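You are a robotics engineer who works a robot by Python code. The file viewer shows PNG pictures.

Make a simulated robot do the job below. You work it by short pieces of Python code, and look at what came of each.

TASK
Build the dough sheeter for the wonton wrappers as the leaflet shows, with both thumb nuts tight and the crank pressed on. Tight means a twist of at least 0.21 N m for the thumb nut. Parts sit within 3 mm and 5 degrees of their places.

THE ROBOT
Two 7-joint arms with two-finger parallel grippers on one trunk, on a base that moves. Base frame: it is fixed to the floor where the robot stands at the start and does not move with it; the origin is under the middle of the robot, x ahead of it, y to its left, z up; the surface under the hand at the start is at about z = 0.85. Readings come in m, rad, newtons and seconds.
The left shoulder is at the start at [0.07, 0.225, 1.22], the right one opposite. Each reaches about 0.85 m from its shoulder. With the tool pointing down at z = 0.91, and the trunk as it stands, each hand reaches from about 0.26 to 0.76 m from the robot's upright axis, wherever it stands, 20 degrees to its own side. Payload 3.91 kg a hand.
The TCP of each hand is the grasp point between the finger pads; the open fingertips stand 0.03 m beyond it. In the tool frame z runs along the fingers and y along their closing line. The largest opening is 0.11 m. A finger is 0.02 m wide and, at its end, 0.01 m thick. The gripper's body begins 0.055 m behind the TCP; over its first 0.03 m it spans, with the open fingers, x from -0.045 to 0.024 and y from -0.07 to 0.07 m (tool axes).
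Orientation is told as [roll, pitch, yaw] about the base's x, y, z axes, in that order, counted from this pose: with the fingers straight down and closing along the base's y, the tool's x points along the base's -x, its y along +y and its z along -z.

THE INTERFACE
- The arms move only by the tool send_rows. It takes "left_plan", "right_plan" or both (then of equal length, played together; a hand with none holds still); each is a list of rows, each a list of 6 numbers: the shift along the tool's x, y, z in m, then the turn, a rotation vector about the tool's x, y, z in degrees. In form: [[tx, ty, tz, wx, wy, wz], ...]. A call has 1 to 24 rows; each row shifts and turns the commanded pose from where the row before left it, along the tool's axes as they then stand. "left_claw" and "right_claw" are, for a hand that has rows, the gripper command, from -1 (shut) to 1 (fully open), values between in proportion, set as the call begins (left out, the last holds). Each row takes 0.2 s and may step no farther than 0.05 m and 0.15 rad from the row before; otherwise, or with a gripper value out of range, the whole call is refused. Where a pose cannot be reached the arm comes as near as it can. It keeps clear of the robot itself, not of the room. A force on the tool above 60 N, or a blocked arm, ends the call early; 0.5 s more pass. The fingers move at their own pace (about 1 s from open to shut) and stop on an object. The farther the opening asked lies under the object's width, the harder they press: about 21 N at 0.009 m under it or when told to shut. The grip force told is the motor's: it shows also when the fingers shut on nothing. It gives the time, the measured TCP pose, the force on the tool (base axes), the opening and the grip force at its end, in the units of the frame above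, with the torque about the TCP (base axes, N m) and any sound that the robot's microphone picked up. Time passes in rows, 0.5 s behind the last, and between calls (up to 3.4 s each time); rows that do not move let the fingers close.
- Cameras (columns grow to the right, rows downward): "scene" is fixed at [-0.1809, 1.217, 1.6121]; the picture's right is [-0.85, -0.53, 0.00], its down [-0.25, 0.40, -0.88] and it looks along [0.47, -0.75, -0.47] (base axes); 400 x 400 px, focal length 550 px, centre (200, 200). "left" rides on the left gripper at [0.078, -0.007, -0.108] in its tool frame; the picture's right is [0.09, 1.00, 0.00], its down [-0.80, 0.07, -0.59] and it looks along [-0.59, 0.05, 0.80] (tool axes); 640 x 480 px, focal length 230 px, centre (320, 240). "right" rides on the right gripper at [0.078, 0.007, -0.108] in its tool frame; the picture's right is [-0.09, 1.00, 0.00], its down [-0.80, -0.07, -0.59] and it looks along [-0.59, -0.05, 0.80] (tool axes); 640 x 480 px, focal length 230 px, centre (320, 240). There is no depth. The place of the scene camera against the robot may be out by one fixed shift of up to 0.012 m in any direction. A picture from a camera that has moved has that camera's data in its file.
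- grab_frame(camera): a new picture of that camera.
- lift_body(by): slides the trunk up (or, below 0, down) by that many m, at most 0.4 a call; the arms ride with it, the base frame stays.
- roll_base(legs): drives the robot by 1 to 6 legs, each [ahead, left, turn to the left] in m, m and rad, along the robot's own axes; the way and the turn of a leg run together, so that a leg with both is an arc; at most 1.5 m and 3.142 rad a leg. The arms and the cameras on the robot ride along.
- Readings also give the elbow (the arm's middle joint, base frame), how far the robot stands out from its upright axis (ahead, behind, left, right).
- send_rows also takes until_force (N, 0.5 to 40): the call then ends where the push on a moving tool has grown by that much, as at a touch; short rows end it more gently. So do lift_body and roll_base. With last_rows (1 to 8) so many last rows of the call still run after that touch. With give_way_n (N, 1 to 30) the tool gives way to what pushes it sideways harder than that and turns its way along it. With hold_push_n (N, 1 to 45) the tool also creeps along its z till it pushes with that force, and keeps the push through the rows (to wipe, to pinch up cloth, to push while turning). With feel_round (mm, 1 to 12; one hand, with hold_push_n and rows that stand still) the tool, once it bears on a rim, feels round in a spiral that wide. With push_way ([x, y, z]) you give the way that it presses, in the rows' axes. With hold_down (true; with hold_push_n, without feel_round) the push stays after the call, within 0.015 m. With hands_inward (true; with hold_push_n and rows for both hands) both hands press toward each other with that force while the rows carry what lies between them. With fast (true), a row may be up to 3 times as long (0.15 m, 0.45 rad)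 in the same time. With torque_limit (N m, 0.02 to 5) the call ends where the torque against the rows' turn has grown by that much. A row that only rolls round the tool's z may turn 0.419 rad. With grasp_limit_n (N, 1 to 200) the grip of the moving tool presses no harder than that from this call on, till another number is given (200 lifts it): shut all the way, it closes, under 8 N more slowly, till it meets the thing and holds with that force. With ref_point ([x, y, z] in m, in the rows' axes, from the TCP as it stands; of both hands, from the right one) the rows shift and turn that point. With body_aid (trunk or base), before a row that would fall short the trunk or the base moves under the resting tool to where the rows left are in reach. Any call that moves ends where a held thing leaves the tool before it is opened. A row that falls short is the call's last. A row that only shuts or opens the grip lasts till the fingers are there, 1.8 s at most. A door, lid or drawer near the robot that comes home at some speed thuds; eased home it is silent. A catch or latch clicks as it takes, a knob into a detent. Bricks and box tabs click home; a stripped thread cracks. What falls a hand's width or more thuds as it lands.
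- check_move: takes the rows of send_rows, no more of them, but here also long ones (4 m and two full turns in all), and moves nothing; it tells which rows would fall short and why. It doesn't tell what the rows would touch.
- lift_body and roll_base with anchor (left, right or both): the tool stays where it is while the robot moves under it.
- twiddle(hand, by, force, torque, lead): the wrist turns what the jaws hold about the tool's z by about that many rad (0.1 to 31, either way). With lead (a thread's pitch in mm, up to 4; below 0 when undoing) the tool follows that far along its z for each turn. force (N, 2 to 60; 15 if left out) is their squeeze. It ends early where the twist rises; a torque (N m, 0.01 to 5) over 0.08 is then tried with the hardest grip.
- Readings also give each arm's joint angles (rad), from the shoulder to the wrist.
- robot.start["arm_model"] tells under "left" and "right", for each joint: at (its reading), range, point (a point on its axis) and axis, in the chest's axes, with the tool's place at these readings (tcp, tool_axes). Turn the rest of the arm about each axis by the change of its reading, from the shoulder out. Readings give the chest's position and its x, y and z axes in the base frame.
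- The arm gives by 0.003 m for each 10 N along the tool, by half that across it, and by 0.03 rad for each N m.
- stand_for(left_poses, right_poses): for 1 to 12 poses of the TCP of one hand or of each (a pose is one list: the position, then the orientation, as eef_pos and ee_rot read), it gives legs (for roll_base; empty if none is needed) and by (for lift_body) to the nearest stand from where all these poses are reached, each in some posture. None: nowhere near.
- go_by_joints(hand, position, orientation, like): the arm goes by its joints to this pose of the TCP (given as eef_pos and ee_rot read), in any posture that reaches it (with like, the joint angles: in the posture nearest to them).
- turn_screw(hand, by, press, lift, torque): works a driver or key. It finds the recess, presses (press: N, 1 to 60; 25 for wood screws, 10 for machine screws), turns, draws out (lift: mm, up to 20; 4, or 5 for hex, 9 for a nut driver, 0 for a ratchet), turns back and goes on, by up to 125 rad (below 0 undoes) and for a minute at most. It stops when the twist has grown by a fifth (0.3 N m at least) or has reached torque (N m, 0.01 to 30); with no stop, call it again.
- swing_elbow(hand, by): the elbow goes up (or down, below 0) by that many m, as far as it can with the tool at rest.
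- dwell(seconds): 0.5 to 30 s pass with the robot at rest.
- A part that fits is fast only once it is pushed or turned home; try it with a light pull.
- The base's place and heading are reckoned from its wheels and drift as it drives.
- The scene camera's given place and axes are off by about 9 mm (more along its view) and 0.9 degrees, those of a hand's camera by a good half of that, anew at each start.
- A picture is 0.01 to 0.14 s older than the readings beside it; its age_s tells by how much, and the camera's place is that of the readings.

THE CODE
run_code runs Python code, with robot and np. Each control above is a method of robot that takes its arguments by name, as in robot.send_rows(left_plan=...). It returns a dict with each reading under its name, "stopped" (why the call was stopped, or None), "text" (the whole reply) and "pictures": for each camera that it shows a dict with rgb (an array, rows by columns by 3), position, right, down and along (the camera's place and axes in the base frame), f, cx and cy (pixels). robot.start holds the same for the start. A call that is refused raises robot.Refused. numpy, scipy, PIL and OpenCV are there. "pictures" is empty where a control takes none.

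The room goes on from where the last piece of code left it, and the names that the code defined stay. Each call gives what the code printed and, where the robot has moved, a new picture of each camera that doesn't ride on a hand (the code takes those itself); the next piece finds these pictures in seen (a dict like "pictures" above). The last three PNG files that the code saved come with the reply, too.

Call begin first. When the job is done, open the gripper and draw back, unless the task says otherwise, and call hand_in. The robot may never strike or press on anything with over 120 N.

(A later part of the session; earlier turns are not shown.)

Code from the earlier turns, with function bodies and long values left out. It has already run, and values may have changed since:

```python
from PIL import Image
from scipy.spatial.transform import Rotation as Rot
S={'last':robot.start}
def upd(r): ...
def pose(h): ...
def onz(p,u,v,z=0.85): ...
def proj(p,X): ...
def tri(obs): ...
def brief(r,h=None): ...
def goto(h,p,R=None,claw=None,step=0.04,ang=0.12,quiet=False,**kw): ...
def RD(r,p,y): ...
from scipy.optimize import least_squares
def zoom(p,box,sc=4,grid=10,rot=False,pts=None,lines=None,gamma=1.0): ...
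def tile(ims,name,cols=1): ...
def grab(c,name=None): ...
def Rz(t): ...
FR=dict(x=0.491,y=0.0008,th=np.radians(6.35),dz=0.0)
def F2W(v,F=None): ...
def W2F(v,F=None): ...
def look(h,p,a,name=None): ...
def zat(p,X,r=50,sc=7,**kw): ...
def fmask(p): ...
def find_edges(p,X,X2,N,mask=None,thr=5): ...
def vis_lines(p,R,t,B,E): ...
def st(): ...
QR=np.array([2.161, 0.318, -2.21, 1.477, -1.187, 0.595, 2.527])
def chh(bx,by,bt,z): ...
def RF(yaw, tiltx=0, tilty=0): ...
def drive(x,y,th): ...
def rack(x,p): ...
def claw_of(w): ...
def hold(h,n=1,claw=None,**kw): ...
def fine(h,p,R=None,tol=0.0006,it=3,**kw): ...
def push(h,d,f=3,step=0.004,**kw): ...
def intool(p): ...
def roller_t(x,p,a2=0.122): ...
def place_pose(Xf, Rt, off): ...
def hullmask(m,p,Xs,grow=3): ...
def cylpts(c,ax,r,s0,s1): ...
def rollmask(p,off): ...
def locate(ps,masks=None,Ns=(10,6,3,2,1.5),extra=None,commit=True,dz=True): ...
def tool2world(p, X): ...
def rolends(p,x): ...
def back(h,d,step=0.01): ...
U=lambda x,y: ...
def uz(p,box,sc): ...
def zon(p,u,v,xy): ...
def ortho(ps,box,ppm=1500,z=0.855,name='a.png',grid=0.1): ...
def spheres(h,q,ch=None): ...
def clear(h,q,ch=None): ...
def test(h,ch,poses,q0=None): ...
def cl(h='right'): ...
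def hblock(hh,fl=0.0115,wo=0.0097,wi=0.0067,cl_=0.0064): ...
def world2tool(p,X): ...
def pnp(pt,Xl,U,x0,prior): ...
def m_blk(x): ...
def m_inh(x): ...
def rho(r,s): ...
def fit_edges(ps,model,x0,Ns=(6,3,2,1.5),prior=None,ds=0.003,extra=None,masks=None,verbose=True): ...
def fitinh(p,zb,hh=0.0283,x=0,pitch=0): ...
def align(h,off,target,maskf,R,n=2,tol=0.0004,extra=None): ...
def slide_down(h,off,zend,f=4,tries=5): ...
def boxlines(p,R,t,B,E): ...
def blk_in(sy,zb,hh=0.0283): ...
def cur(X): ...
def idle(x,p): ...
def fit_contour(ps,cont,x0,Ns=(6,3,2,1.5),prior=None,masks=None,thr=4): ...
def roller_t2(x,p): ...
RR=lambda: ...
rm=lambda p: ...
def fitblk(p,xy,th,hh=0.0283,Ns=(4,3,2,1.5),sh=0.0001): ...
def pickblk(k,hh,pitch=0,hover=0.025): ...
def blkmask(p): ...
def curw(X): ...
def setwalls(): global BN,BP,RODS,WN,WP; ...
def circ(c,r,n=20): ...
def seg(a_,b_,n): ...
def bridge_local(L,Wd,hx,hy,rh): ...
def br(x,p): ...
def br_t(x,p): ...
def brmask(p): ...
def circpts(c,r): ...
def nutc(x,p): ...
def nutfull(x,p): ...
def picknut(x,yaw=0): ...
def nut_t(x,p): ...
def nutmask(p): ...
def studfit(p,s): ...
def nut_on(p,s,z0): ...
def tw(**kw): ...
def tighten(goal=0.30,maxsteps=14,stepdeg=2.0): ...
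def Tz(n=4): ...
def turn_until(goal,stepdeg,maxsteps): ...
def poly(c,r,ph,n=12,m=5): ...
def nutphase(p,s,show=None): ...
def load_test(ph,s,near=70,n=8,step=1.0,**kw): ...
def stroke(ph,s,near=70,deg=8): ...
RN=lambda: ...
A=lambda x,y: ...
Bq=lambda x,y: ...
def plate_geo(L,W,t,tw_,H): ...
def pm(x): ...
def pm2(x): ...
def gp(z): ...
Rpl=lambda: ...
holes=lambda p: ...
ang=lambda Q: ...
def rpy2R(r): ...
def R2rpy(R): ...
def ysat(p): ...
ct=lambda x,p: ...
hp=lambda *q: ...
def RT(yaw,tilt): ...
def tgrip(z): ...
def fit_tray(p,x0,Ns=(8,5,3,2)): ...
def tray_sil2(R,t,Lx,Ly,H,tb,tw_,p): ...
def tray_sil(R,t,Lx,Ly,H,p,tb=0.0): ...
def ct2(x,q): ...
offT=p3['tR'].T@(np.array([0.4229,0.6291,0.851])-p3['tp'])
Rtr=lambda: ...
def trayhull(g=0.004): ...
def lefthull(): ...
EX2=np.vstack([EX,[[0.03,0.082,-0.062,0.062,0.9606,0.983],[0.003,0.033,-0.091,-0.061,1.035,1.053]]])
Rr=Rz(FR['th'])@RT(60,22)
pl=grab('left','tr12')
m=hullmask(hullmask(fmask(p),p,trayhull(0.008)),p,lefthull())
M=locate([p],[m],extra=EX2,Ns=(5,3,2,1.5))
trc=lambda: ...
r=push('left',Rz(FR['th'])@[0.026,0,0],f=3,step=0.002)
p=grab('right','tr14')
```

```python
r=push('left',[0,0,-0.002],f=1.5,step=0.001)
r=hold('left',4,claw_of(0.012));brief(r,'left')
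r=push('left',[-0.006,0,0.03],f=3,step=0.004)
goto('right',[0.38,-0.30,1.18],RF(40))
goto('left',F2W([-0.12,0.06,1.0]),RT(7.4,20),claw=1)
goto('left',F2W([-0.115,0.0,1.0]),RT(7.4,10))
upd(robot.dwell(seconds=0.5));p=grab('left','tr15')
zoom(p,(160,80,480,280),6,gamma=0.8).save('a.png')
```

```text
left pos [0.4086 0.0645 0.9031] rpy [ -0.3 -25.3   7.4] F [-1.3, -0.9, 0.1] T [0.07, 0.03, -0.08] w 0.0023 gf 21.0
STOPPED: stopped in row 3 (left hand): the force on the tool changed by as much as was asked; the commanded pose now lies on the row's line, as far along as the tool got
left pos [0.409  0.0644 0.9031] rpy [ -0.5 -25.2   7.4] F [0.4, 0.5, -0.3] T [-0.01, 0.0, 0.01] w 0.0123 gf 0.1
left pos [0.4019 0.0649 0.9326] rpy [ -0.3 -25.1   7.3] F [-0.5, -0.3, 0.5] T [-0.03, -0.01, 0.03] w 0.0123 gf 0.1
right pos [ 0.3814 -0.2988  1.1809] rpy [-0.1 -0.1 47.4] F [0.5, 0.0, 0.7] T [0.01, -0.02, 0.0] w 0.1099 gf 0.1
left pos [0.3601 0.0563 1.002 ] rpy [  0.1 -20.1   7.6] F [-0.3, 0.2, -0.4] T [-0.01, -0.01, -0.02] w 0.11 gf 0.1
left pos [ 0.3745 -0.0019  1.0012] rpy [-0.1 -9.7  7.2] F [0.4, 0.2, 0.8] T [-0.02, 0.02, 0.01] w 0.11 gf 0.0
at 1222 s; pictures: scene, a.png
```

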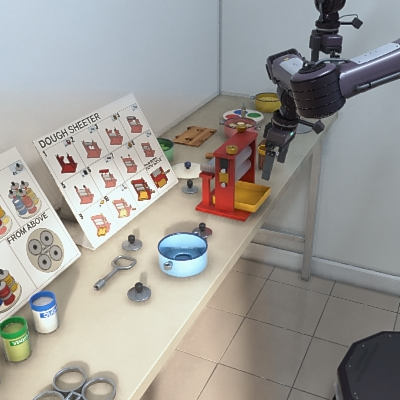

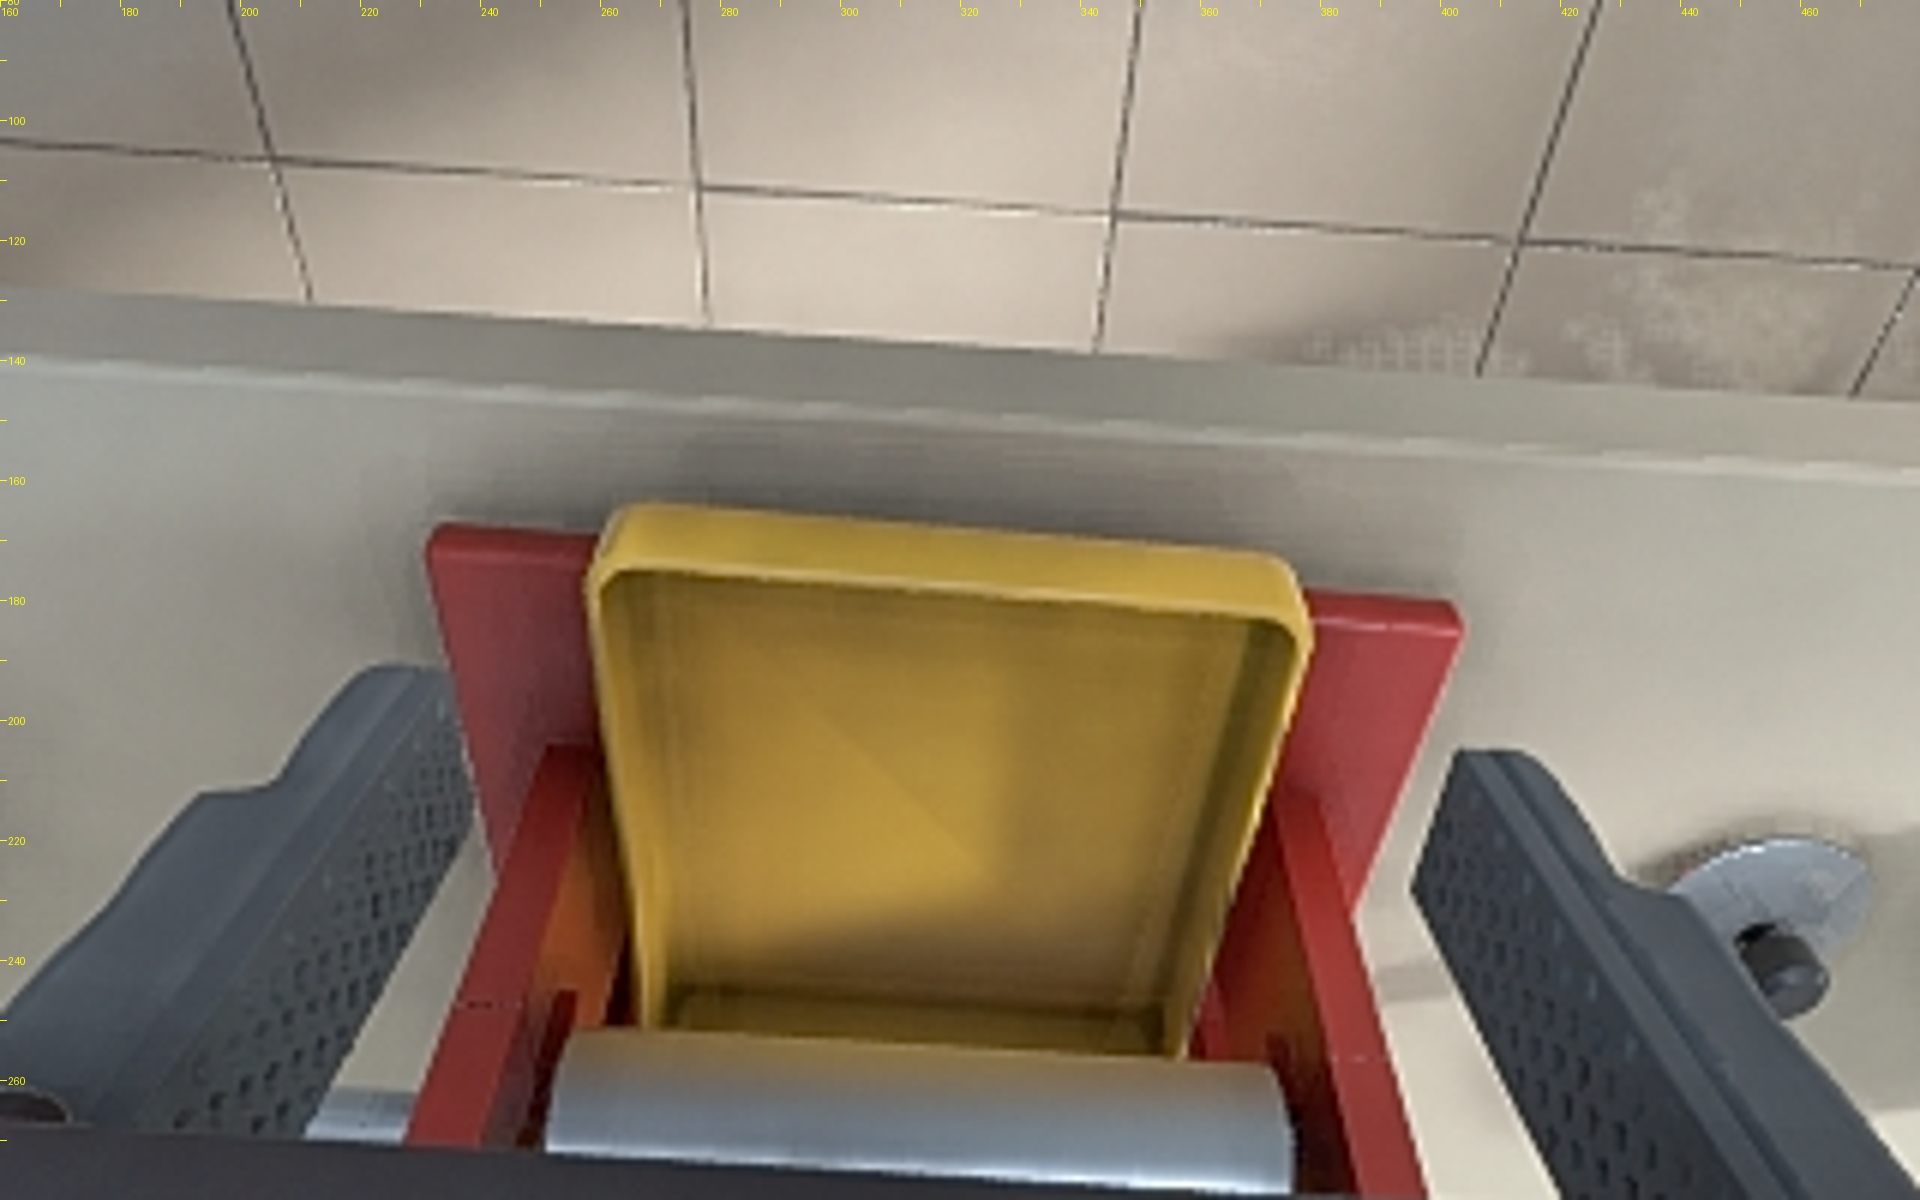

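```python
def trayhullF(g): return F2W([[-0.0175+a*(0.065+g),b*(0.063+g),z] for a in(-1,1) for b in(-1,1) for z in(0.864,0.888+g)])
M=locate([p],[hullmask(fmask(p),p,trayhullF(0.002),2)],extra=EX2,Ns=(4,3,2,1.5),dz=False)
Z=lambda x,y:(160+x/6,80+y/6);dz=FR['dz']
for nm,q,z in[('front bottom',(700,505),0.8645),('front bottom',(1230,548),0.8645),('right top',(597,680),0.885),('left top',(1292,730),0.885),('right top',(632,950),0.885),('left top',(1212,970),0.885),('inner front',(700,573),0.886),('inner front',(1200,612),0.886),('base FR',(426,548),0.864),('base FL',(1465,630),0.864)]:
    print(nm,W2F(onz(p,*Z(*q),z+dz)))
zoom(p,(200,140,440,280),8,gamma=0.8,lines=vis_lines(p,*M[:2],np.vstack([M[2],EX2]),M[3])).save('a.png')
```

```text
fit n 168 med px 0.23
frame [0.4867 0.0141] th 8.80 dz 0.0014 change mm [-0.7  1.  -0. ] deg 1.35
front bottom [-0.0843 -0.045   0.8645]
front bottom [-0.082   0.0517  0.8645]
right top [-0.0598 -0.0626  0.885 ]
left top [-0.057   0.0657  0.885 ]
right top [ 0.0102 -0.064   0.885 ]
left top [0.0079 0.0631 0.885 ]
inner front [-0.0833 -0.042   0.886 ]
inner front [-0.0813  0.0438  0.886 ]
base FR [-0.0723 -0.0964  0.864 ]
base FL [-0.0675  0.1004  0.864 ]
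at 1222 s; pictures: a.png
```

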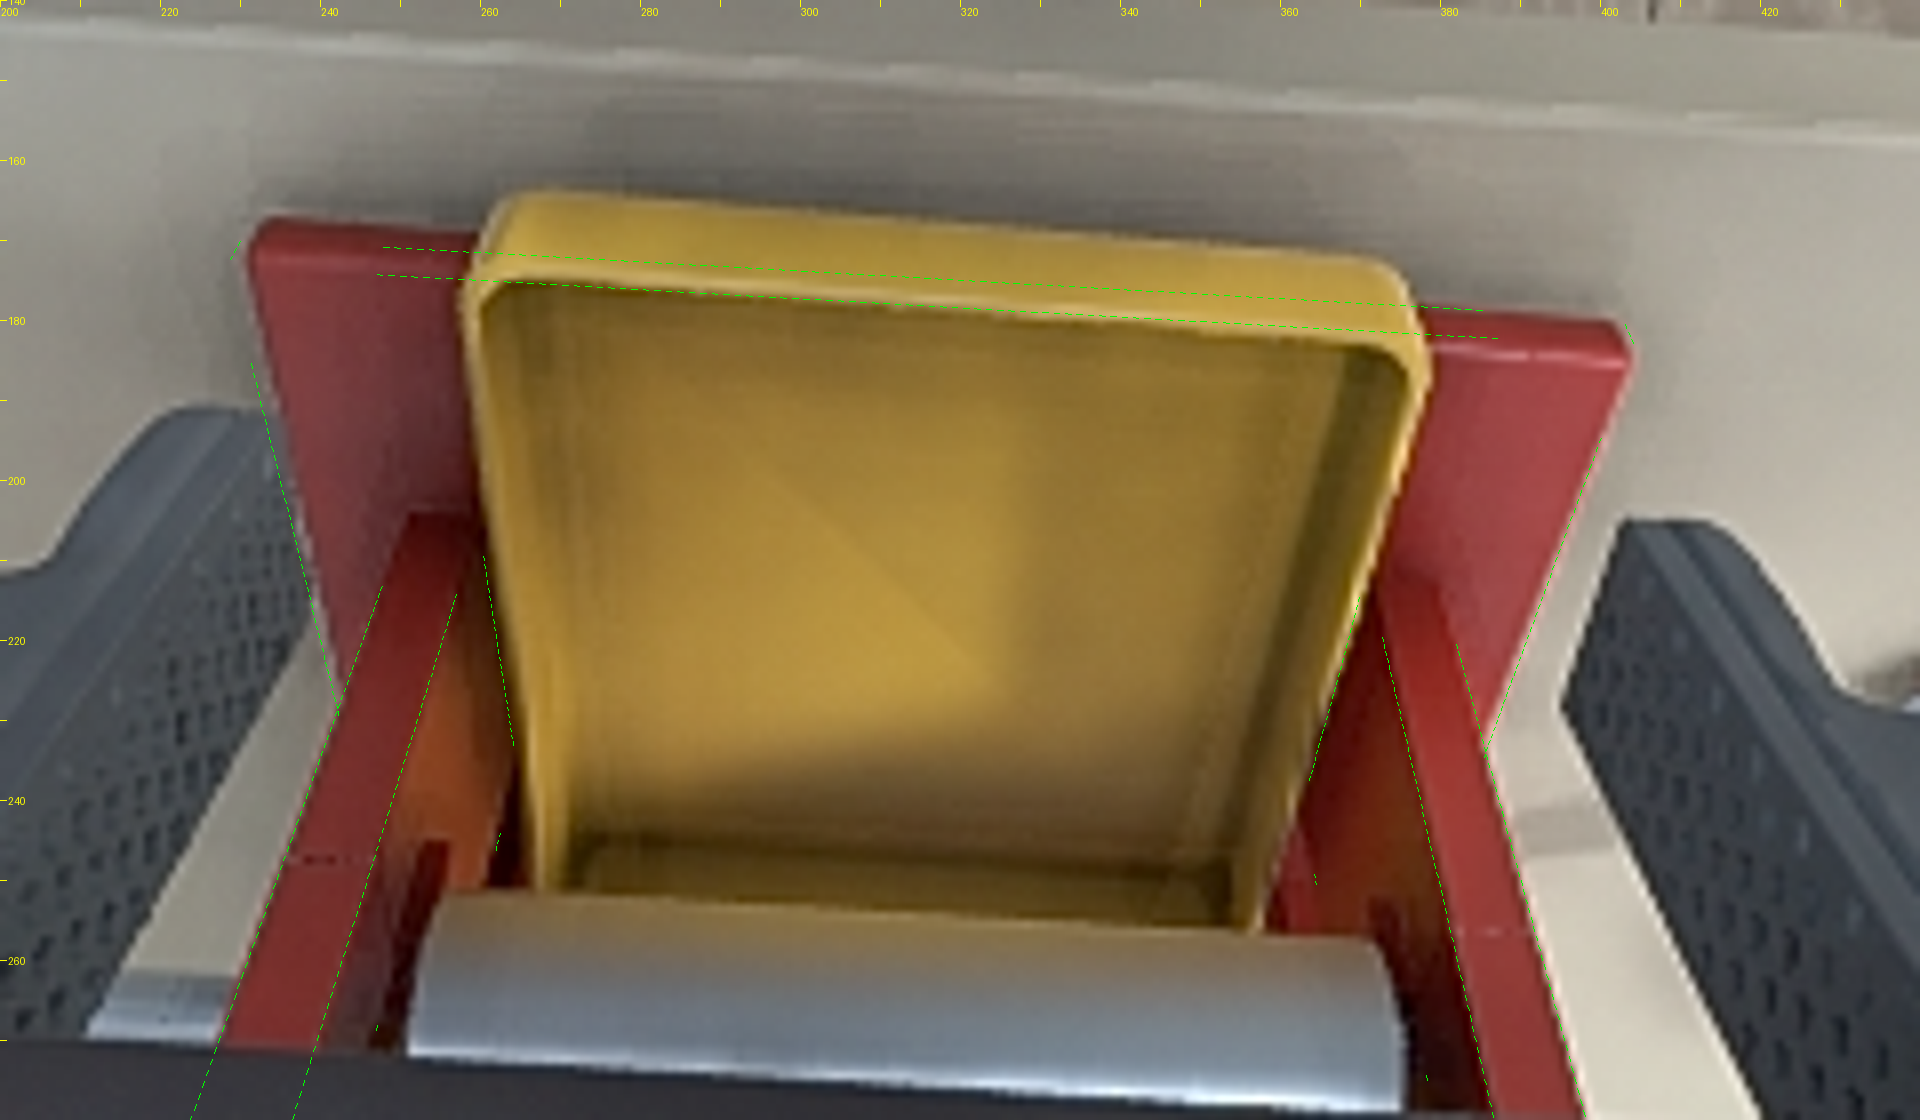

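```python
FR.update(x=0.4874,y=0.0131,th=np.radians(7.45),dz=0.001)
goto('left',[0.33,0.06,1.10],RT(7,10));goto('left',[0.30,0.14,1.24],RD(0,-10,-10))
hubW=cur([0.688,-0.299,0.864]);print(hubW)
def Rcr(adir,tau,inner):
    # tool leaning away from the hub's open end by tau; camera on inner (hub) or outer side
    a=np.array([np.cos(adir),np.sin(adir),0]);t=np.radians(tau);z=a*np.sin(t)+np.array([0,0,-np.cos(t)]);x=(a*np.cos(t)+np.array([0,0,np.sin(t)]))*(1 if inner else -1)
    return np.stack([x,np.cross(z,x),z],1)
for b in[(0.06,-0.10,0,1.37),(0.06,0.0,0,1.37),(0.07,-0.05,0,1.30)]:
  for inner in(True,False):
    R1=Rcr(np.radians(209.5),25,inner);R2=Rcr(FR['th']+np.pi/2,25,inner);print(b,inner,np.degrees(R2rpy(R1)).round(),np.degrees(R2rpy(R2)).round())
    test('right',chh(*b),[(hubW-R1[:,2]*0.022,R1),(hubW-R1[:,2]*0.022+[0,0,0.12],R1),(F2W([0,-0.112,0.9457])-R2[:,2]*0.022,R2)])
print(QR,[j['range'] for j in robot.start['arm_model']['right']['joints']] if 'joints' in robot.start['arm_model']['right'] else robot.start['arm_model']['right'])
```

```text
left pos [0.3274 0.0609 1.0983] rpy [  0.  -10.1   7.2] F [-0.3, -0.5, -0.4] T [0.02, 0.03, -0.05] w 0.11 gf 0.1
left pos [0.3086 0.1268 1.2183] rpy [  0.1 -10.1  -7.5] F [-1.1, -0.3, -0.7] T [-0.02, 0.01, 0.02] w 0.11 gf 0.1
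  >> left hand out of reach, approached as far as the arm can: row 5 (row 5: joint 3, 5 at its end (1 is at the shoulder); short by 0.027 m and 0.052 rad)
[ 0.6901 -0.2828  0.865 ]
(0.06, -0.1, 0, 1.37) True [ 0. 25. 29.] [ -0.  25. -83.]
    [ 0.698 -0.278  0.885] err 0.866 m 0.00 [ 1.29 -0.12 -2.57  0.32 -1.17  0.75  1.7 ] el [ 0.41 -0.28  1.27] side 0.554(42) back 0.253(26) rod 0.207(48)
    [ 0.698 -0.278  1.005] err 0.649 m 0.00 [ 1.5  -0.12 -2.57  0.41 -1.4   0.84  1.56] el [ 0.42 -0.28  1.33] side 0.555(42) back 0.232(26) rod 0.228(48)
    [ 0.503 -0.107  0.967] err 0.426 m 0.00 [ 0.22 -0.4   0.21  1.4  -1.47 -1.59  2.8 ] el [ 0.21 -0.21  1.1 ] side 0.582(0) back 0.376(46) rod 0.267(17)
(0.06, -0.1, 0, 1.37) False [   0.  -25. -150.] [  0. -25.  97.]
    [ 0.698 -0.278  0.885] err 0.467 m 0.09 [ 1.04 -0.11 -0.22  0.12 -0.   -1.5   2.8 ] el [ 0.4  -0.29  1.24] side 0.549(40) back 0.173(48) rod 0.228(40)
    [ 0.698 -0.278  1.005] err 0.097 m 0.09 [ 1.21 -0.12 -0.21  0.12  0.   -1.73  2.78] el [ 0.41 -0.29  1.28] side 0.549(40) back 0.140(48) rod 0.247(40)
    [ 0.503 -0.107  0.967] err 0.000 m 0.54 [ 1.28  0.52 -1.73  1.61 -0.93  0.01  0.9 ] el [ 0.39 -0.46  1.29] side 0.415(8) back 0.384(36) rod 0.236(8)
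(0.06, 0.0, 0, 1.37) True [ 0. 25. 29.] [ -0.  25. -83.]
    [ 0.698 -0.278  0.885] err 0.815 m 0.00 [ 1.28  0.02 -2.57  0.3  -1.16  0.73  1.55] el [ 0.41 -0.22  1.27] side 0.564(42) back 0.248(26) rod 0.220(48)
    [ 0.698 -0.278  1.005] err 0.600 m 0.00 [ 1.49  0.02 -2.57  0.37 -1.42  0.79  1.39] el [ 0.43 -0.22  1.33] side 0.563(42) back 0.218(17) rod 0.238(48)
    [ 0.503 -0.107  0.967] err 0.797 m 0.00 [ 0.2   0.2  -0.11  1.48 -1.47 -0.89  3.  ] el [ 0.21 -0.28  1.09] side 0.606(17) back 0.380(40) rod 0.245(17)
(0.06, 0.0, 0, 1.37) False [   0.  -25. -150.] [  0. -25.  97.]
    [ 0.698 -0.278  0.885] err 0.424 m 0.09 [ 1.04  0.03 -0.21  0.12 -0.   -1.48  2.66] el [ 0.4  -0.23  1.24] side 0.555(40) back 0.169(48) rod 0.235(40)
    [ 0.698 -0.278  1.005] err 0.051 m 0.09 [ 1.21  0.03 -0.21  0.12  0.   -1.7   2.63] el [ 0.42 -0.23  1.28] side 0.550(40) back 0.136(48) rod 0.251(40)
    [ 0.503 -0.107  0.967] err 0.000 m 0.50 [ 1.25  0.79 -1.68  1.7  -0.97  0.07  0.72] el [ 0.34 -0.43  1.3 ] side 0.454(8) back 0.384(36) rod 0.270(12)
(0.07, -0.05, 0, 1.3) True [ 0. 25. 29.] [ -0.  25. -83.]
    [ 0.698 -0.278  0.885] err 0.609 m 0.00 [ 1.41 -0.05 -2.57  0.36 -1.33  0.79  1.53] el [ 0.43 -0.25  1.24] side 0.559(42) back 0.225(17) rod 0.220(48)
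    [ 0.698 -0.278  1.005] err 0.513 m 0.00 [ 1.67 -0.01 -2.57  0.57 -1.47  0.85  1.48] el [ 0.44 -0.26  1.32] side 0.558(42) back 0.213(17) rod 0.234(48)
    [ 0.503 -0.107  0.967] err 0.001 m 0.00 [ 0.04 -0.38 -0.07  1.91  0.13 -2.01  1.42] el [ 0.17 -0.16  1.02] side 0.630(0) back 0.384(46) rod 0.323(26)
(0.07, -0.05, 0, 1.3) False [   0.  -25. -150.] [  0. -25.  97.]
    [ 0.698 -0.278  0.885] err 0.116 m 0.09 [ 1.13 -0.04 -0.21  0.12  0.   -1.63  2.72] el [ 0.42 -0.26  1.19] side 0.550(40) back 0.142(48) rod 0.247(40)
    [ 0.698 -0.278  1.005] err 0.128 m 0.00 [ 1.36 -0.01 -0.12  0.03 -0.35 -1.82  3.  ] el [ 0.44 -0.27  1.26] side 0.548(40) back 0.119(48) rod 0.260(40)
    [ 0.503 -0.107  0.967] err 0.000 m 0.48 [ 1.47  0.72 -1.76  1.84 -0.99  0.11  0.98] el [ 0.38 -0.46  1.27] side 0.416(8) back 0.384(36) rod 0.230(8)
[ 2.161  0.318 -2.21   1.477 -1.187  0.595  2.527] {'at': [2.35043, 0.35971, -2.05722, 1.51774, -1.46154, 0.72187, 2.58693], 'range': [[-1.15192, 2.96706], [-0.40143, 2.56563], [-2.56563, 2.56563], [0.03491, 2.51327], [-1.46608, 1.46608], [-2.00713, 2.00713], [-3.00197, 3.00197]], 'point': [[0.0646, -0.1556, 0.0004], [0.0646, -0.2256, 0.0004], [0.1242, -0.2573, 0.0599], [0.2744, -0.3147, 0.1964], [0.4537, -0.0925, 0.1882], [0.4964, -0.1184, 0.1322], [0.4969, -0.1184, 0.0772]], 'axis': [[0.0, -1.0, -0.0005], [0.7062, 0.0003, -0.708], [0.6627, -0.3523, 0.6609], [-0.5078, 0.4372, 0.7423], [0.6326, -0.3957, 0.6658], [0.5259, 0.8505, 0.0058], [0.0088, 0.0015, -1.0]], 'slides': [False, False, False, False, False, False, False], 'tcp': [0.498, -0.1182, -0.0578], 'tool_axes': [[-1.0, -0.0008, -0.0088], [-0.0009, 1.0, 0.0015], [0.0088, 0.0015, -1.0]]}
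at 1225 s; pictures: scene
```

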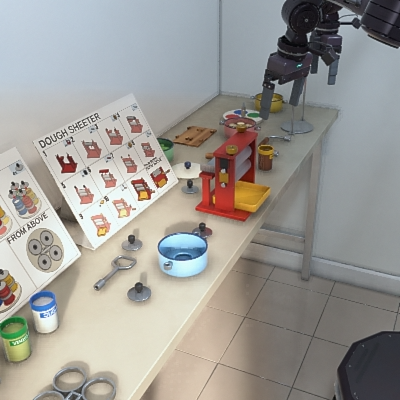

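```python
goto('left',[0.27,0.20,1.22],RD(0,-10,-20))
goto('right',[0.36,-0.40,1.20],RD(0,0,20))
drive(0.06,-0.10,0)
V=[]
V.append(look('right',[0.60,-0.22,1.08],(0,0,10),'ck1'))
M=locate([V[0]],[hullmask(fmask(V[0]),V[0],trayhullF(0.004))],extra=EX2,Ns=(10,6,3,2,1.5),commit=False)
V.append(look('right',[0.68,-0.25,1.02],(0,-8,10),'ck2'))
Image.fromarray(np.asarray(V[0]['rgb']).astype(np.uint8)).crop((0,0,640,300)).resize((1920,900),Image.BICUBIC).save('a.png')
ortho(V,(0.38,0.88,-0.52,0.02),ppm=2500,name='b.png',grid=0.05);st()
```

```text
left pos [0.3098 0.1269 1.2188] rpy [  0.1 -10.1  -7.4] F [0.0, -0.1, -0.4] T [-0.01, 0.01, 0.04] w 0.11 gf 0.1
  >> left hand out of reach, approached as far as the arm can: row 1 (row 1: joint 3, 5 at its end (1 is at the shoulder); short by 0.027 m and 0.07 rad)
right pos [ 0.3576 -0.4003  1.2007] rpy [-0.2  0.2 20.2] F [0.6, -0.7, -0.3] T [0.03, -0.02, -0.04] w 0.1099 gf 0.1
base [0.0581, -0.0998, 0.001] None
right pos [ 0.5994 -0.2204  1.081 ] rpy [ 0.2  0.2 10.1] F [0.4, -0.5, 0.0] T [-0.01, 0.04, 0.0] w 0.1099 gf 0.1
fit n 125 med px 0.24
frame [0.4928 0.0125] th 3.12 dz 0.0000 change mm [ 5.4 -0.6 -1. ] deg -4.33
right pos [ 0.6796 -0.2503  1.0203] rpy [ 0.1 -8.  10.1] F [0.7, -0.5, 0.2] T [0.0, 0.04, 0.0] w 0.1099 gf 0.0
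left [0.4558 0.2301 1.2175] [  0.  -10.1  -7.3] q [2.834, 1.288, -2.536, 2.21, -1.485, 0.274, 2.248] el [0.1732, 0.4095, 1.4466]
right [ 0.6798 -0.2502  1.0201] [ 0.1 -8.  10. ] q [1.728, 0.307, -2.201, 1.173, -0.967, 0.258, 2.334] el [0.4178, -0.4032, 1.3986]
base [0.058, -0.0998, 0.001] chest [0.0648, -0.1003, 1.3661] out [0.661, 0.265, 0.588, 0.38]
at 1234 s; pictures: scene, a.png, b.png
```

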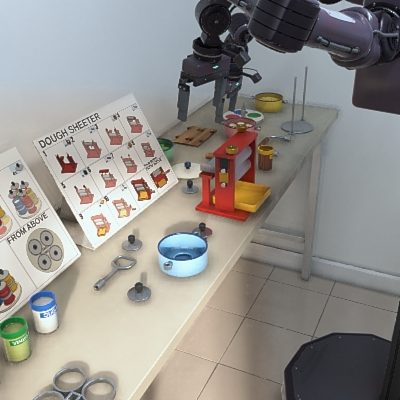

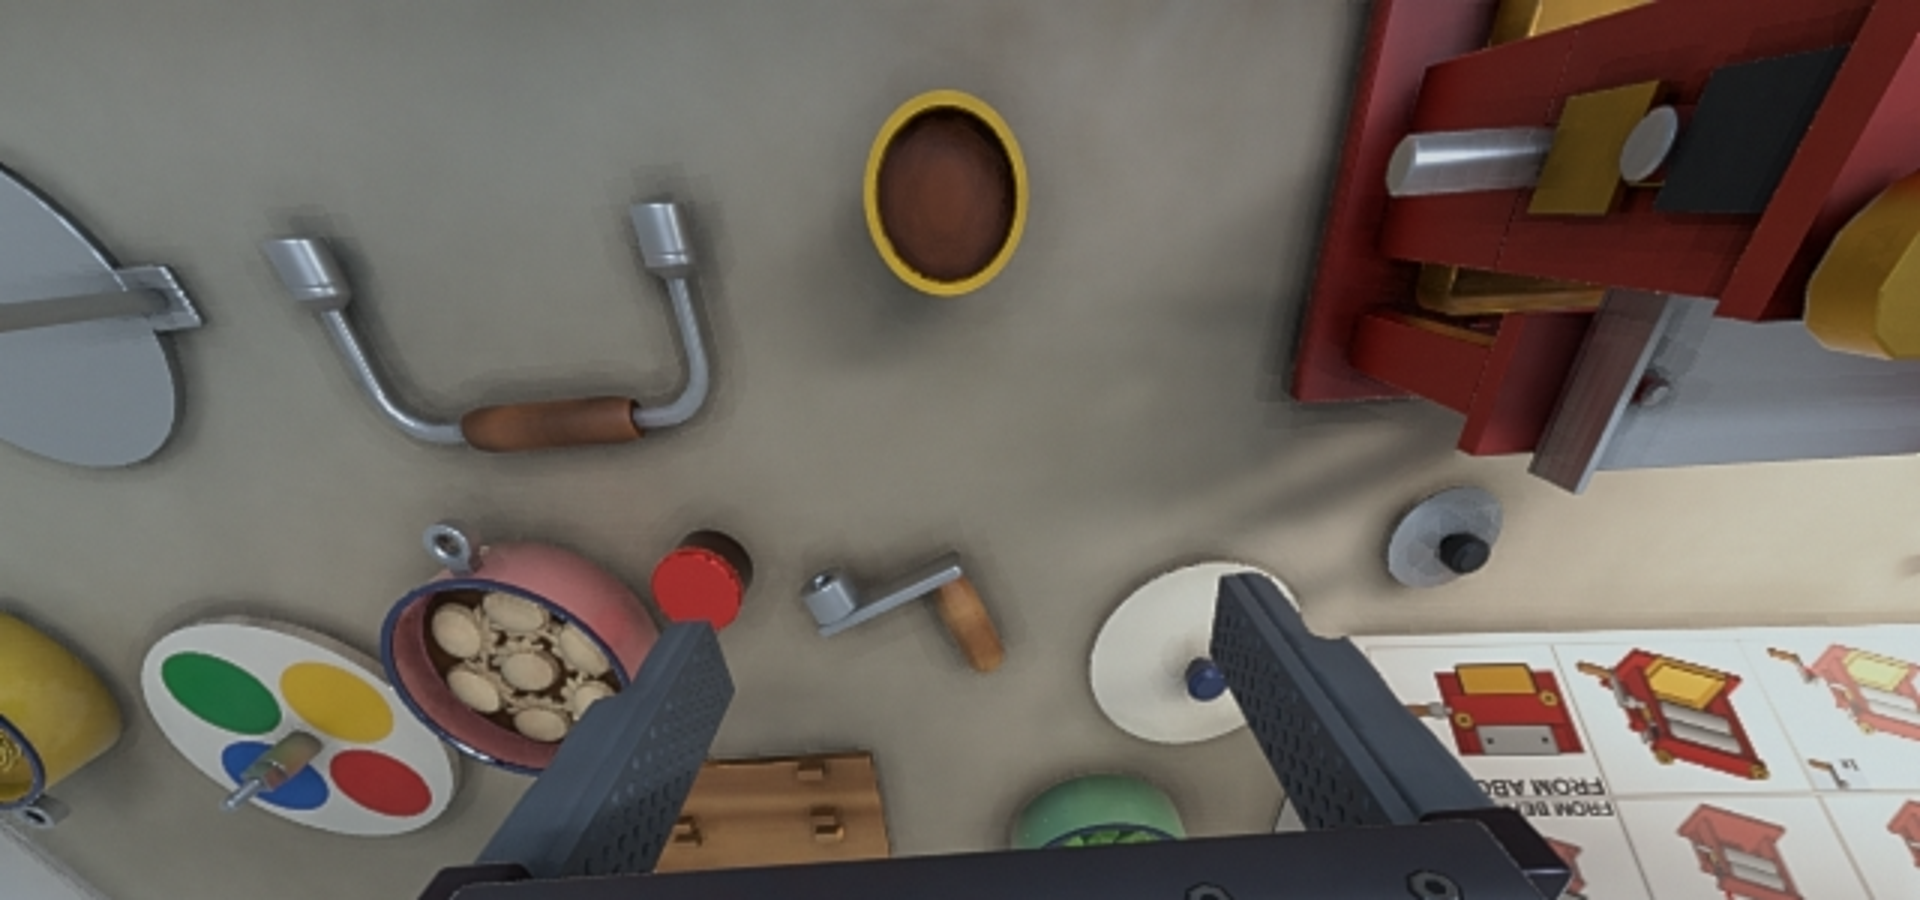

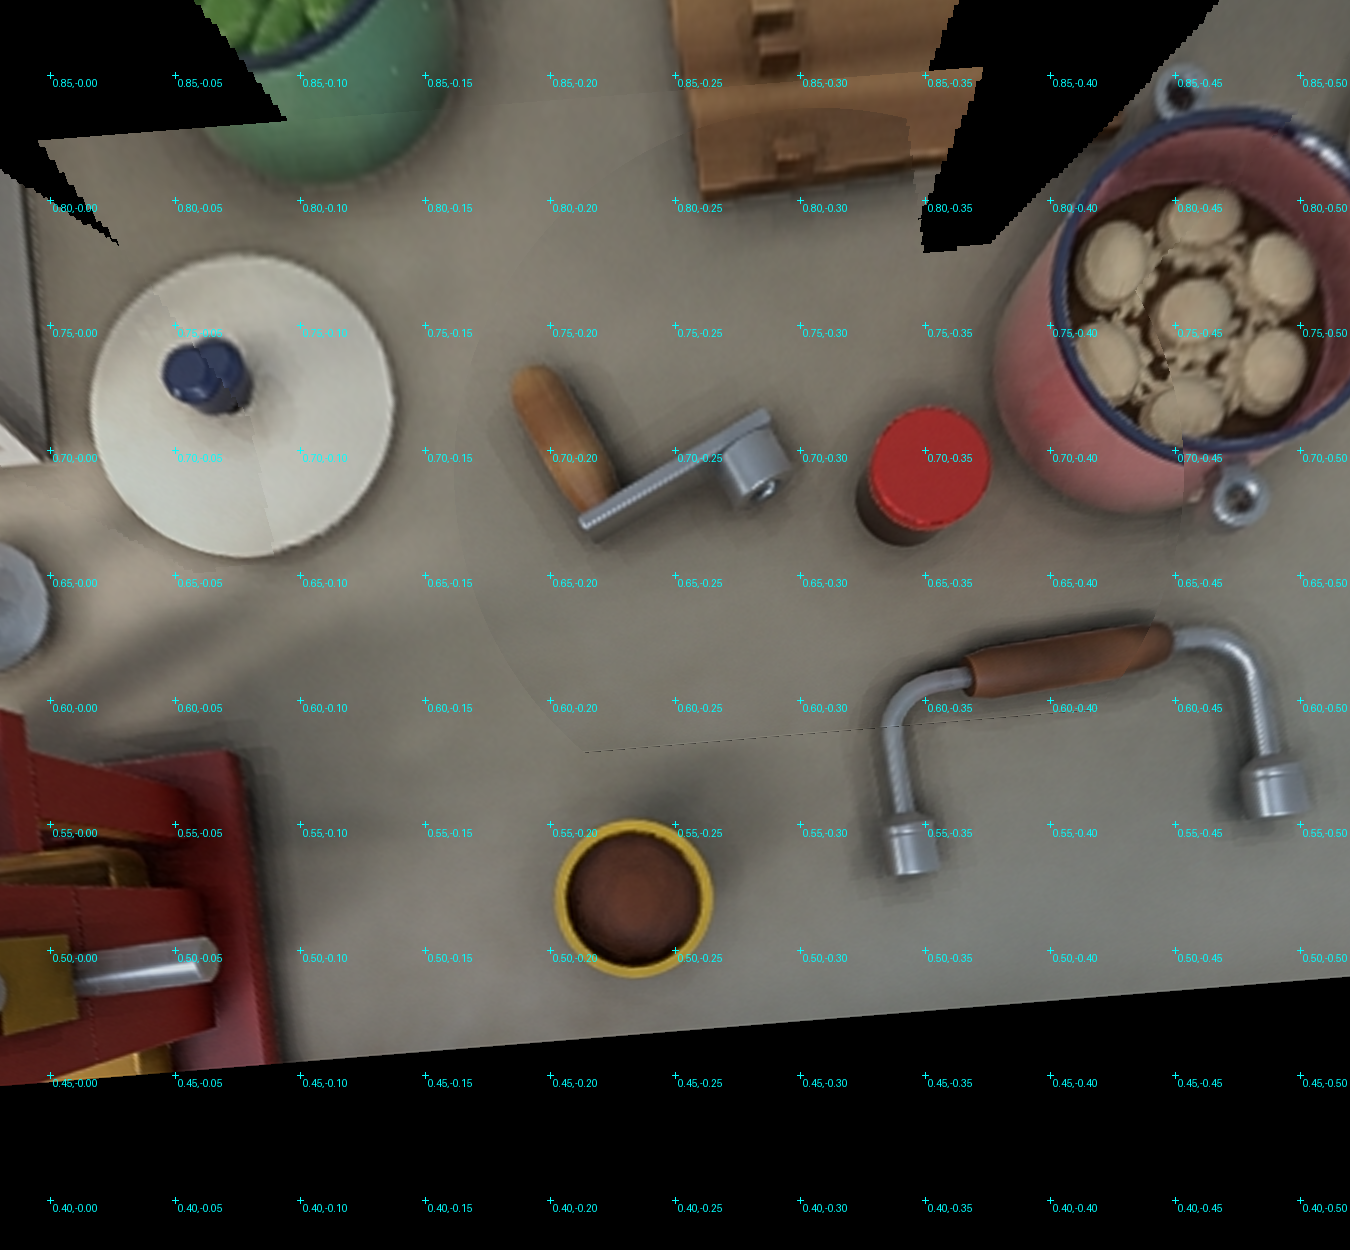

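```python
pa=look('right',[0.655,-0.285,0.945],(0,-25,29),'ck3')
zat(pa,[0.695,-0.25,0.864],r=80,sc=8,gamma=0.8).save('a.png')
goto('right',[0.67,-0.26,0.99],RD(0,0,60))
pb=look('right',[0.688,-0.245,0.945],(0,0,119),'ck4')
zat(pb,[0.695,-0.245,0.864],r=80,sc=8,gamma=0.8).save('b.png');st()
```

```text
right pos [ 0.656  -0.2842  0.943 ] rpy [ -0.5 -25.4  28.8] F [0.2, 0.0, 0.1] T [-0.02, 0.0, 0.01] w 0.1099 gf 0.0
box (254, 106, 414, 266) sc 8
right pos [ 0.6697 -0.2598  0.9894] rpy [ 0.3  0.1 60.6] F [-0.4, -0.1, 0.3] T [0.01, -0.01, 0.0] w 0.1099 gf 0.1
right pos [ 0.6875 -0.2455  0.9471] rpy [  0.1   0.2 118.9] F [-1.0, 0.3, 0.1] T [0.01, 0.01, 0.02] w 0.1099 gf 0.2
box (232, 97, 392, 257) sc 8
left [0.456  0.2307 1.2173] [  0.  -10.   -7.4] q [2.826, 1.293, -2.552, 2.218, -1.47, 0.255, 2.253] el [0.1759, 0.4077, 1.4563]
right [ 0.6876 -0.2458  0.9471] [  0.2   0.1 118.9] q [1.471, 0.056, -2.262, 0.651, -1.021, 0.463, 0.257] el [0.4283, -0.33, 1.33]
base [0.058, -0.0998, 0.001] chest [0.0649, -0.0998, 1.3733] out [0.696, 0.265, 0.589, 0.304]
at 1241 s; pictures: scene, a.png, b.png
```

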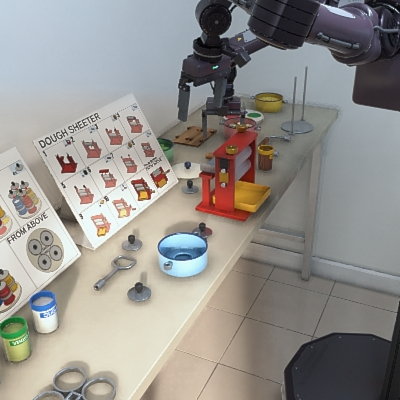

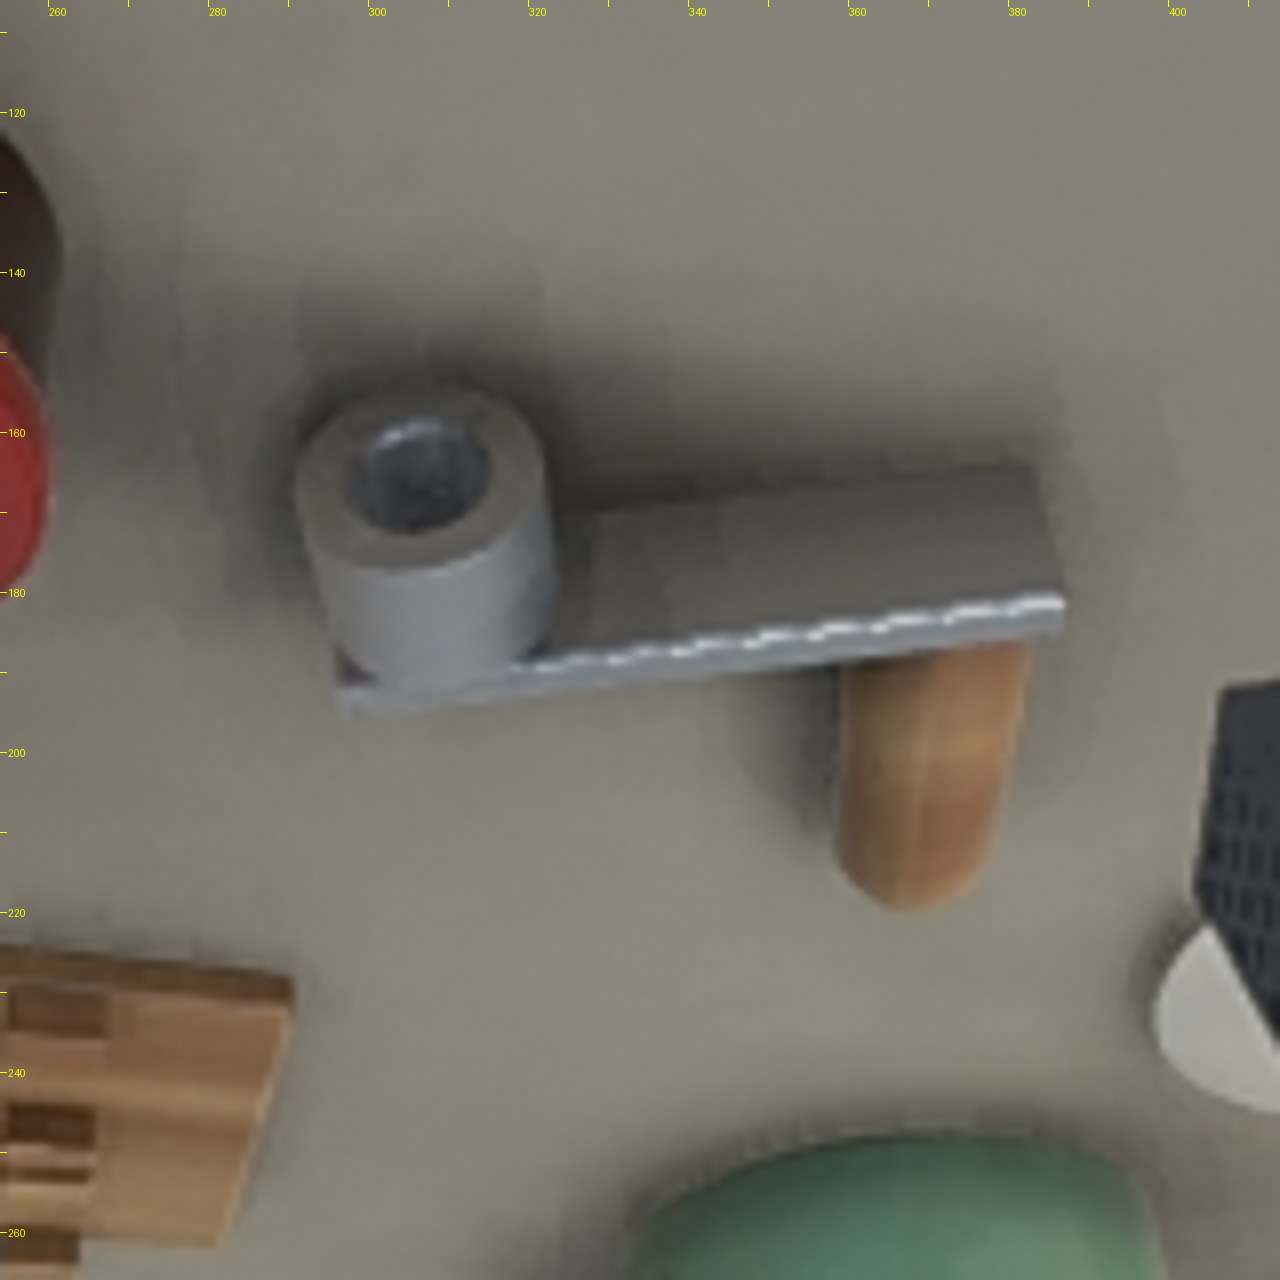

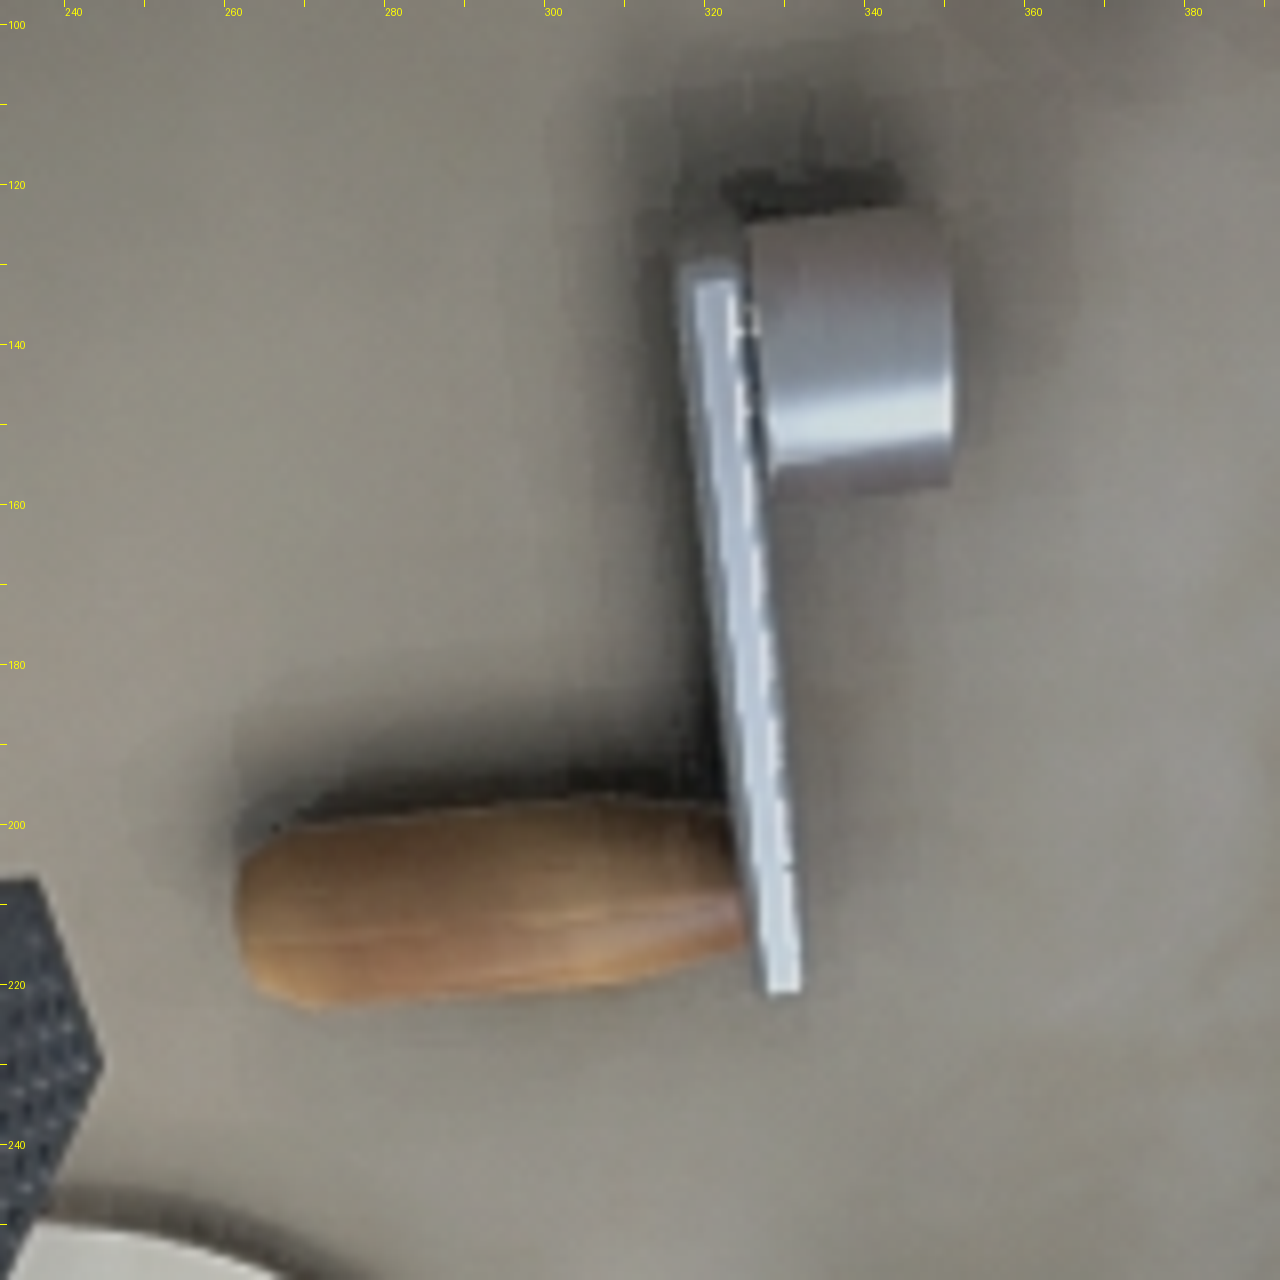

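```python
CD=np.array([0.013,0.019,0.011,0.071,0.005,0.011,0.060,0.0115,0.0072]) # hub r, hub end, x0, x1, thick, halfwidth, handle x, handle r, hole r
def crank_inside(P,D,g=0.0004):
    x,y,z=P[...,0],P[...,1],P[...,2]
    return ((np.hypot(x,z)<D[0]-g)&(y>0)&(y<D[1]-g))|((x>-D[2]+g)&(x<D[3]-g)&(y>-D[4]+g)&(y<-g)&(abs(z)<D[5]-g))|((np.hypot(x-D[6],z)<D[7]-g)&(y<-D[4])&(y>-0.064))
def crank_pts(D,c):
    Xa=[];Xb=[]
    def sg(a,b,n):
        a=np.array(a);b=np.array(b)
        for t in np.linspace(0,1,n): Xa.append(a+(b-a)*t);Xb.append(a+(b-a)*(t+0.02))
    for cx,r_,y0,y1 in[(0,D[0],0.003,D[1]-0.002),(D[6],D[7],-0.055,-0.027)]:
        v=np.array([c[0]-cx,c[2]]);a0=np.arctan2(v[1],v[0]);da=np.arccos(min(0.999,r_/np.linalg.norm(v)))
        for s in(-1,1):
            q=[cx+r_*np.cos(a0+s*da),r_*np.sin(a0+s*da)];sg([q[0],y0,q[1]],[q[0],y1,q[1]],10)
    for r_ in(D[0],D[8]):
        for t in np.linspace(0,2*np.pi,36,endpoint=False):
            Xa.append([r_*np.cos(t),D[1],r_*np.sin(t)]);Xb.append([r_*np.cos(t+.03),D[1],r_*np.sin(t+.03)])
    for y in(-D[4],0):
        for z in(-D[5],D[5]): sg([-D[2]+.002,y,z],[D[3]-.002,y,z],20)
        for x in(-D[2],D[3]): sg([x,y,-D[5]+.002],[x,y,D[5]-.002],7)
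    for x in(-D[2],D[3]):
        for z in(-D[5],D[5]): sg([x,-D[4]+.0015,z],[x,-.0015,z],3)
    return np.array(Xa),np.array(Xb)
def crank_vis(Xl,D,c):
    d=c-Xl;d/=np.linalg.norm(d,axis=1)[:,None];P=Xl[:,None]+d[:,None]*np.arange(0.0005,0.1,0.0007)[None,:,None]
    ok=~crank_inside(P,D).any(1)&~crank_inside(Xl,D,0.0001)
    ok[76:112]&=c[1]>D[1]+0.02
    return ok
def fit_crank(ps,R,t,D,masks,Ns=(4,3,2,1.5),pr=(0.005,0.08),dpr=1e-6,thr=3,prv=None):
    x=np.zeros(6+len(D));pri=np.r_[[pr[0]]*3,[pr[1]]*3,[dpr]*len(D)]
    if prv is not None: pri[:6]=prv
    def mod(x): return R@Rot.from_rotvec(x[3:6]).as_matrix(),t+R@x[:3],D+x[6:]
    def pts(x,p):
        R_,t_,D_=mod(x);c=R_.T@(np.array(p['position'])-t_);A,B=crank_pts(D_,c);return A@R_.T+t_,B@R_.T+t_,A,c,D_
    for N in Ns:
        ob=[]
        for p,m in zip(ps,masks):
            X,X2,A,c,D_=pts(x,p);ok,u,n,w=find_edges(p,X,X2,N,m,thr=thr);ok&=crank_vis(A,D_,c);ob.append((p,ok,u[ok],n[ok],w[ok]))
        res=lambda x:np.concatenate([((proj(p,pts(x,p)[0][ok])-u)*n).sum(1)*w for p,ok,u,n,w in ob])
        x=least_squares(lambda x:np.r_[rho(res(x),max(0.4,N/5)),x/pri*0.7],x,x_scale=0.001).x
    r=res(x);print('crank fit n',len(r),'med px %.2f'%np.median(np.abs(r)),'dx mm',np.round(x[:3]*1e3,1),'deg',np.round(np.degrees(x[3:6]),1));return mod(x)
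def crank_draw(p,R,t,D):
    c=R.T@(np.array(p['position'])-t);A,B=crank_pts(D,c);ok=crank_vis(A,D,c);A=A[ok];B=B[ok];d=B-A;d*=0.0005/np.linalg.norm(d,axis=1)[:,None]
    return [np.array(l) for l in zip(proj(p,(A-d)@R.T+t),proj(p,(A+d)@R.T+t))]
A=lambda x,y:(254+x/8,106+y/8);Bq=lambda x,y:(232+x/8,97+y/8)
e1=tri([(pa,*A(1065,597)),(pb,*Bq(802,992))]);e0=tri([(pa,*A(337,688)),(pb,*Bq(737,280))]);print(e0,e1,np.linalg.norm(e1[0]-e0[0]))
u_=e1[0]-e0[0];u_/=np.linalg.norm(u_);a_=np.cross([0,0,1],u_);a_/=np.linalg.norm(a_);RC=np.stack([u_,a_,np.cross(u_,a_)],1);tC=e0[0]+RC@[0.011,0,-0.011]
RC,tC,D1=fit_crank([pa,pb],RC,tC,CD,[fmask(pa),fmask(pb)],dpr=0.001);print(tC,np.degrees(Rot.from_matrix(RC).as_euler('xyz')),D1)
tile([zoom(pa,(280,140,400,230),12,gamma=0.8,lines=crank_draw(pa,RC,tC,D1)),zoom(pb,(250,110,370,230),7,gamma=0.8,lines=crank_draw(pb,RC,tC,D1))],'a.png')
```

```text
(array([ 0.7022, -0.2849,  0.8754]), [[0.4, 0.1], [0.1, -0.5]]) (array([ 0.6629, -0.2163,  0.8721]), [[-0.1, -0.0], [-0.0, 0.1]]) 0.07907581536266735
crank fit n 306 med px 0.18 dx mm [0.8 0.1 0.3] deg [ 0.1  0.8 -0.1]
[ 0.6965 -0.275   0.8642] [  0.1218   3.2132 119.6795] [0.013  0.0189 0.0118 0.0681 0.0042 0.0103 0.0578 0.0111 0.0078]
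at 1241 s; pictures: none, as the robot has not moved
```

```python
CD=np.array([0.013,0.0189,0.0115,0.0683,0.0042,0.0104,0.0578,0.0111,0.0076])
tile([zoom(pa,(280,140,400,230),7,gamma=0.8,lines=crank_draw(pa,RC,tC,CD)),zoom(pb,(250,110,370,230),7,gamma=0.8,lines=crank_draw(pb,RC,tC,CD))],'a.png')
g=tC+RC@[0.030,-0.0021,0];yw=np.degrees(np.arctan2(RC[1,0],RC[0,0]));print(g,yw)
fine('right',[g[0],g[1],0.915],RD(0,0,yw),claw=claw_of(0.022))
r=push('right',np.r_[g[:2],0.886]-pose('right')[0],f=3,step=0.003)
upd(robot.dwell(seconds=0.5));p=grab('right');zoom(p,(230,120,390,275),7,gamma=0.8).save('b.png')
```

```text
[ 0.6835 -0.248   0.8625] 119.67952246990995
right pos [ 0.6845 -0.2497  0.9149] rpy [  0.    0.  119.4] F [-0.8, 0.1, 0.1] T [0.04, -0.01, 0.03] w 0.0218 gf 0.0
right pos [ 0.6844 -0.2475  0.886 ] rpy [  0.    0.  119.5] F [-0.2, 0.1, 0.5] T [-0.02, 0.03, 0.0] w 0.0218 gf 0.0
at 1248 s; pictures: scene, a.png, b.png
```

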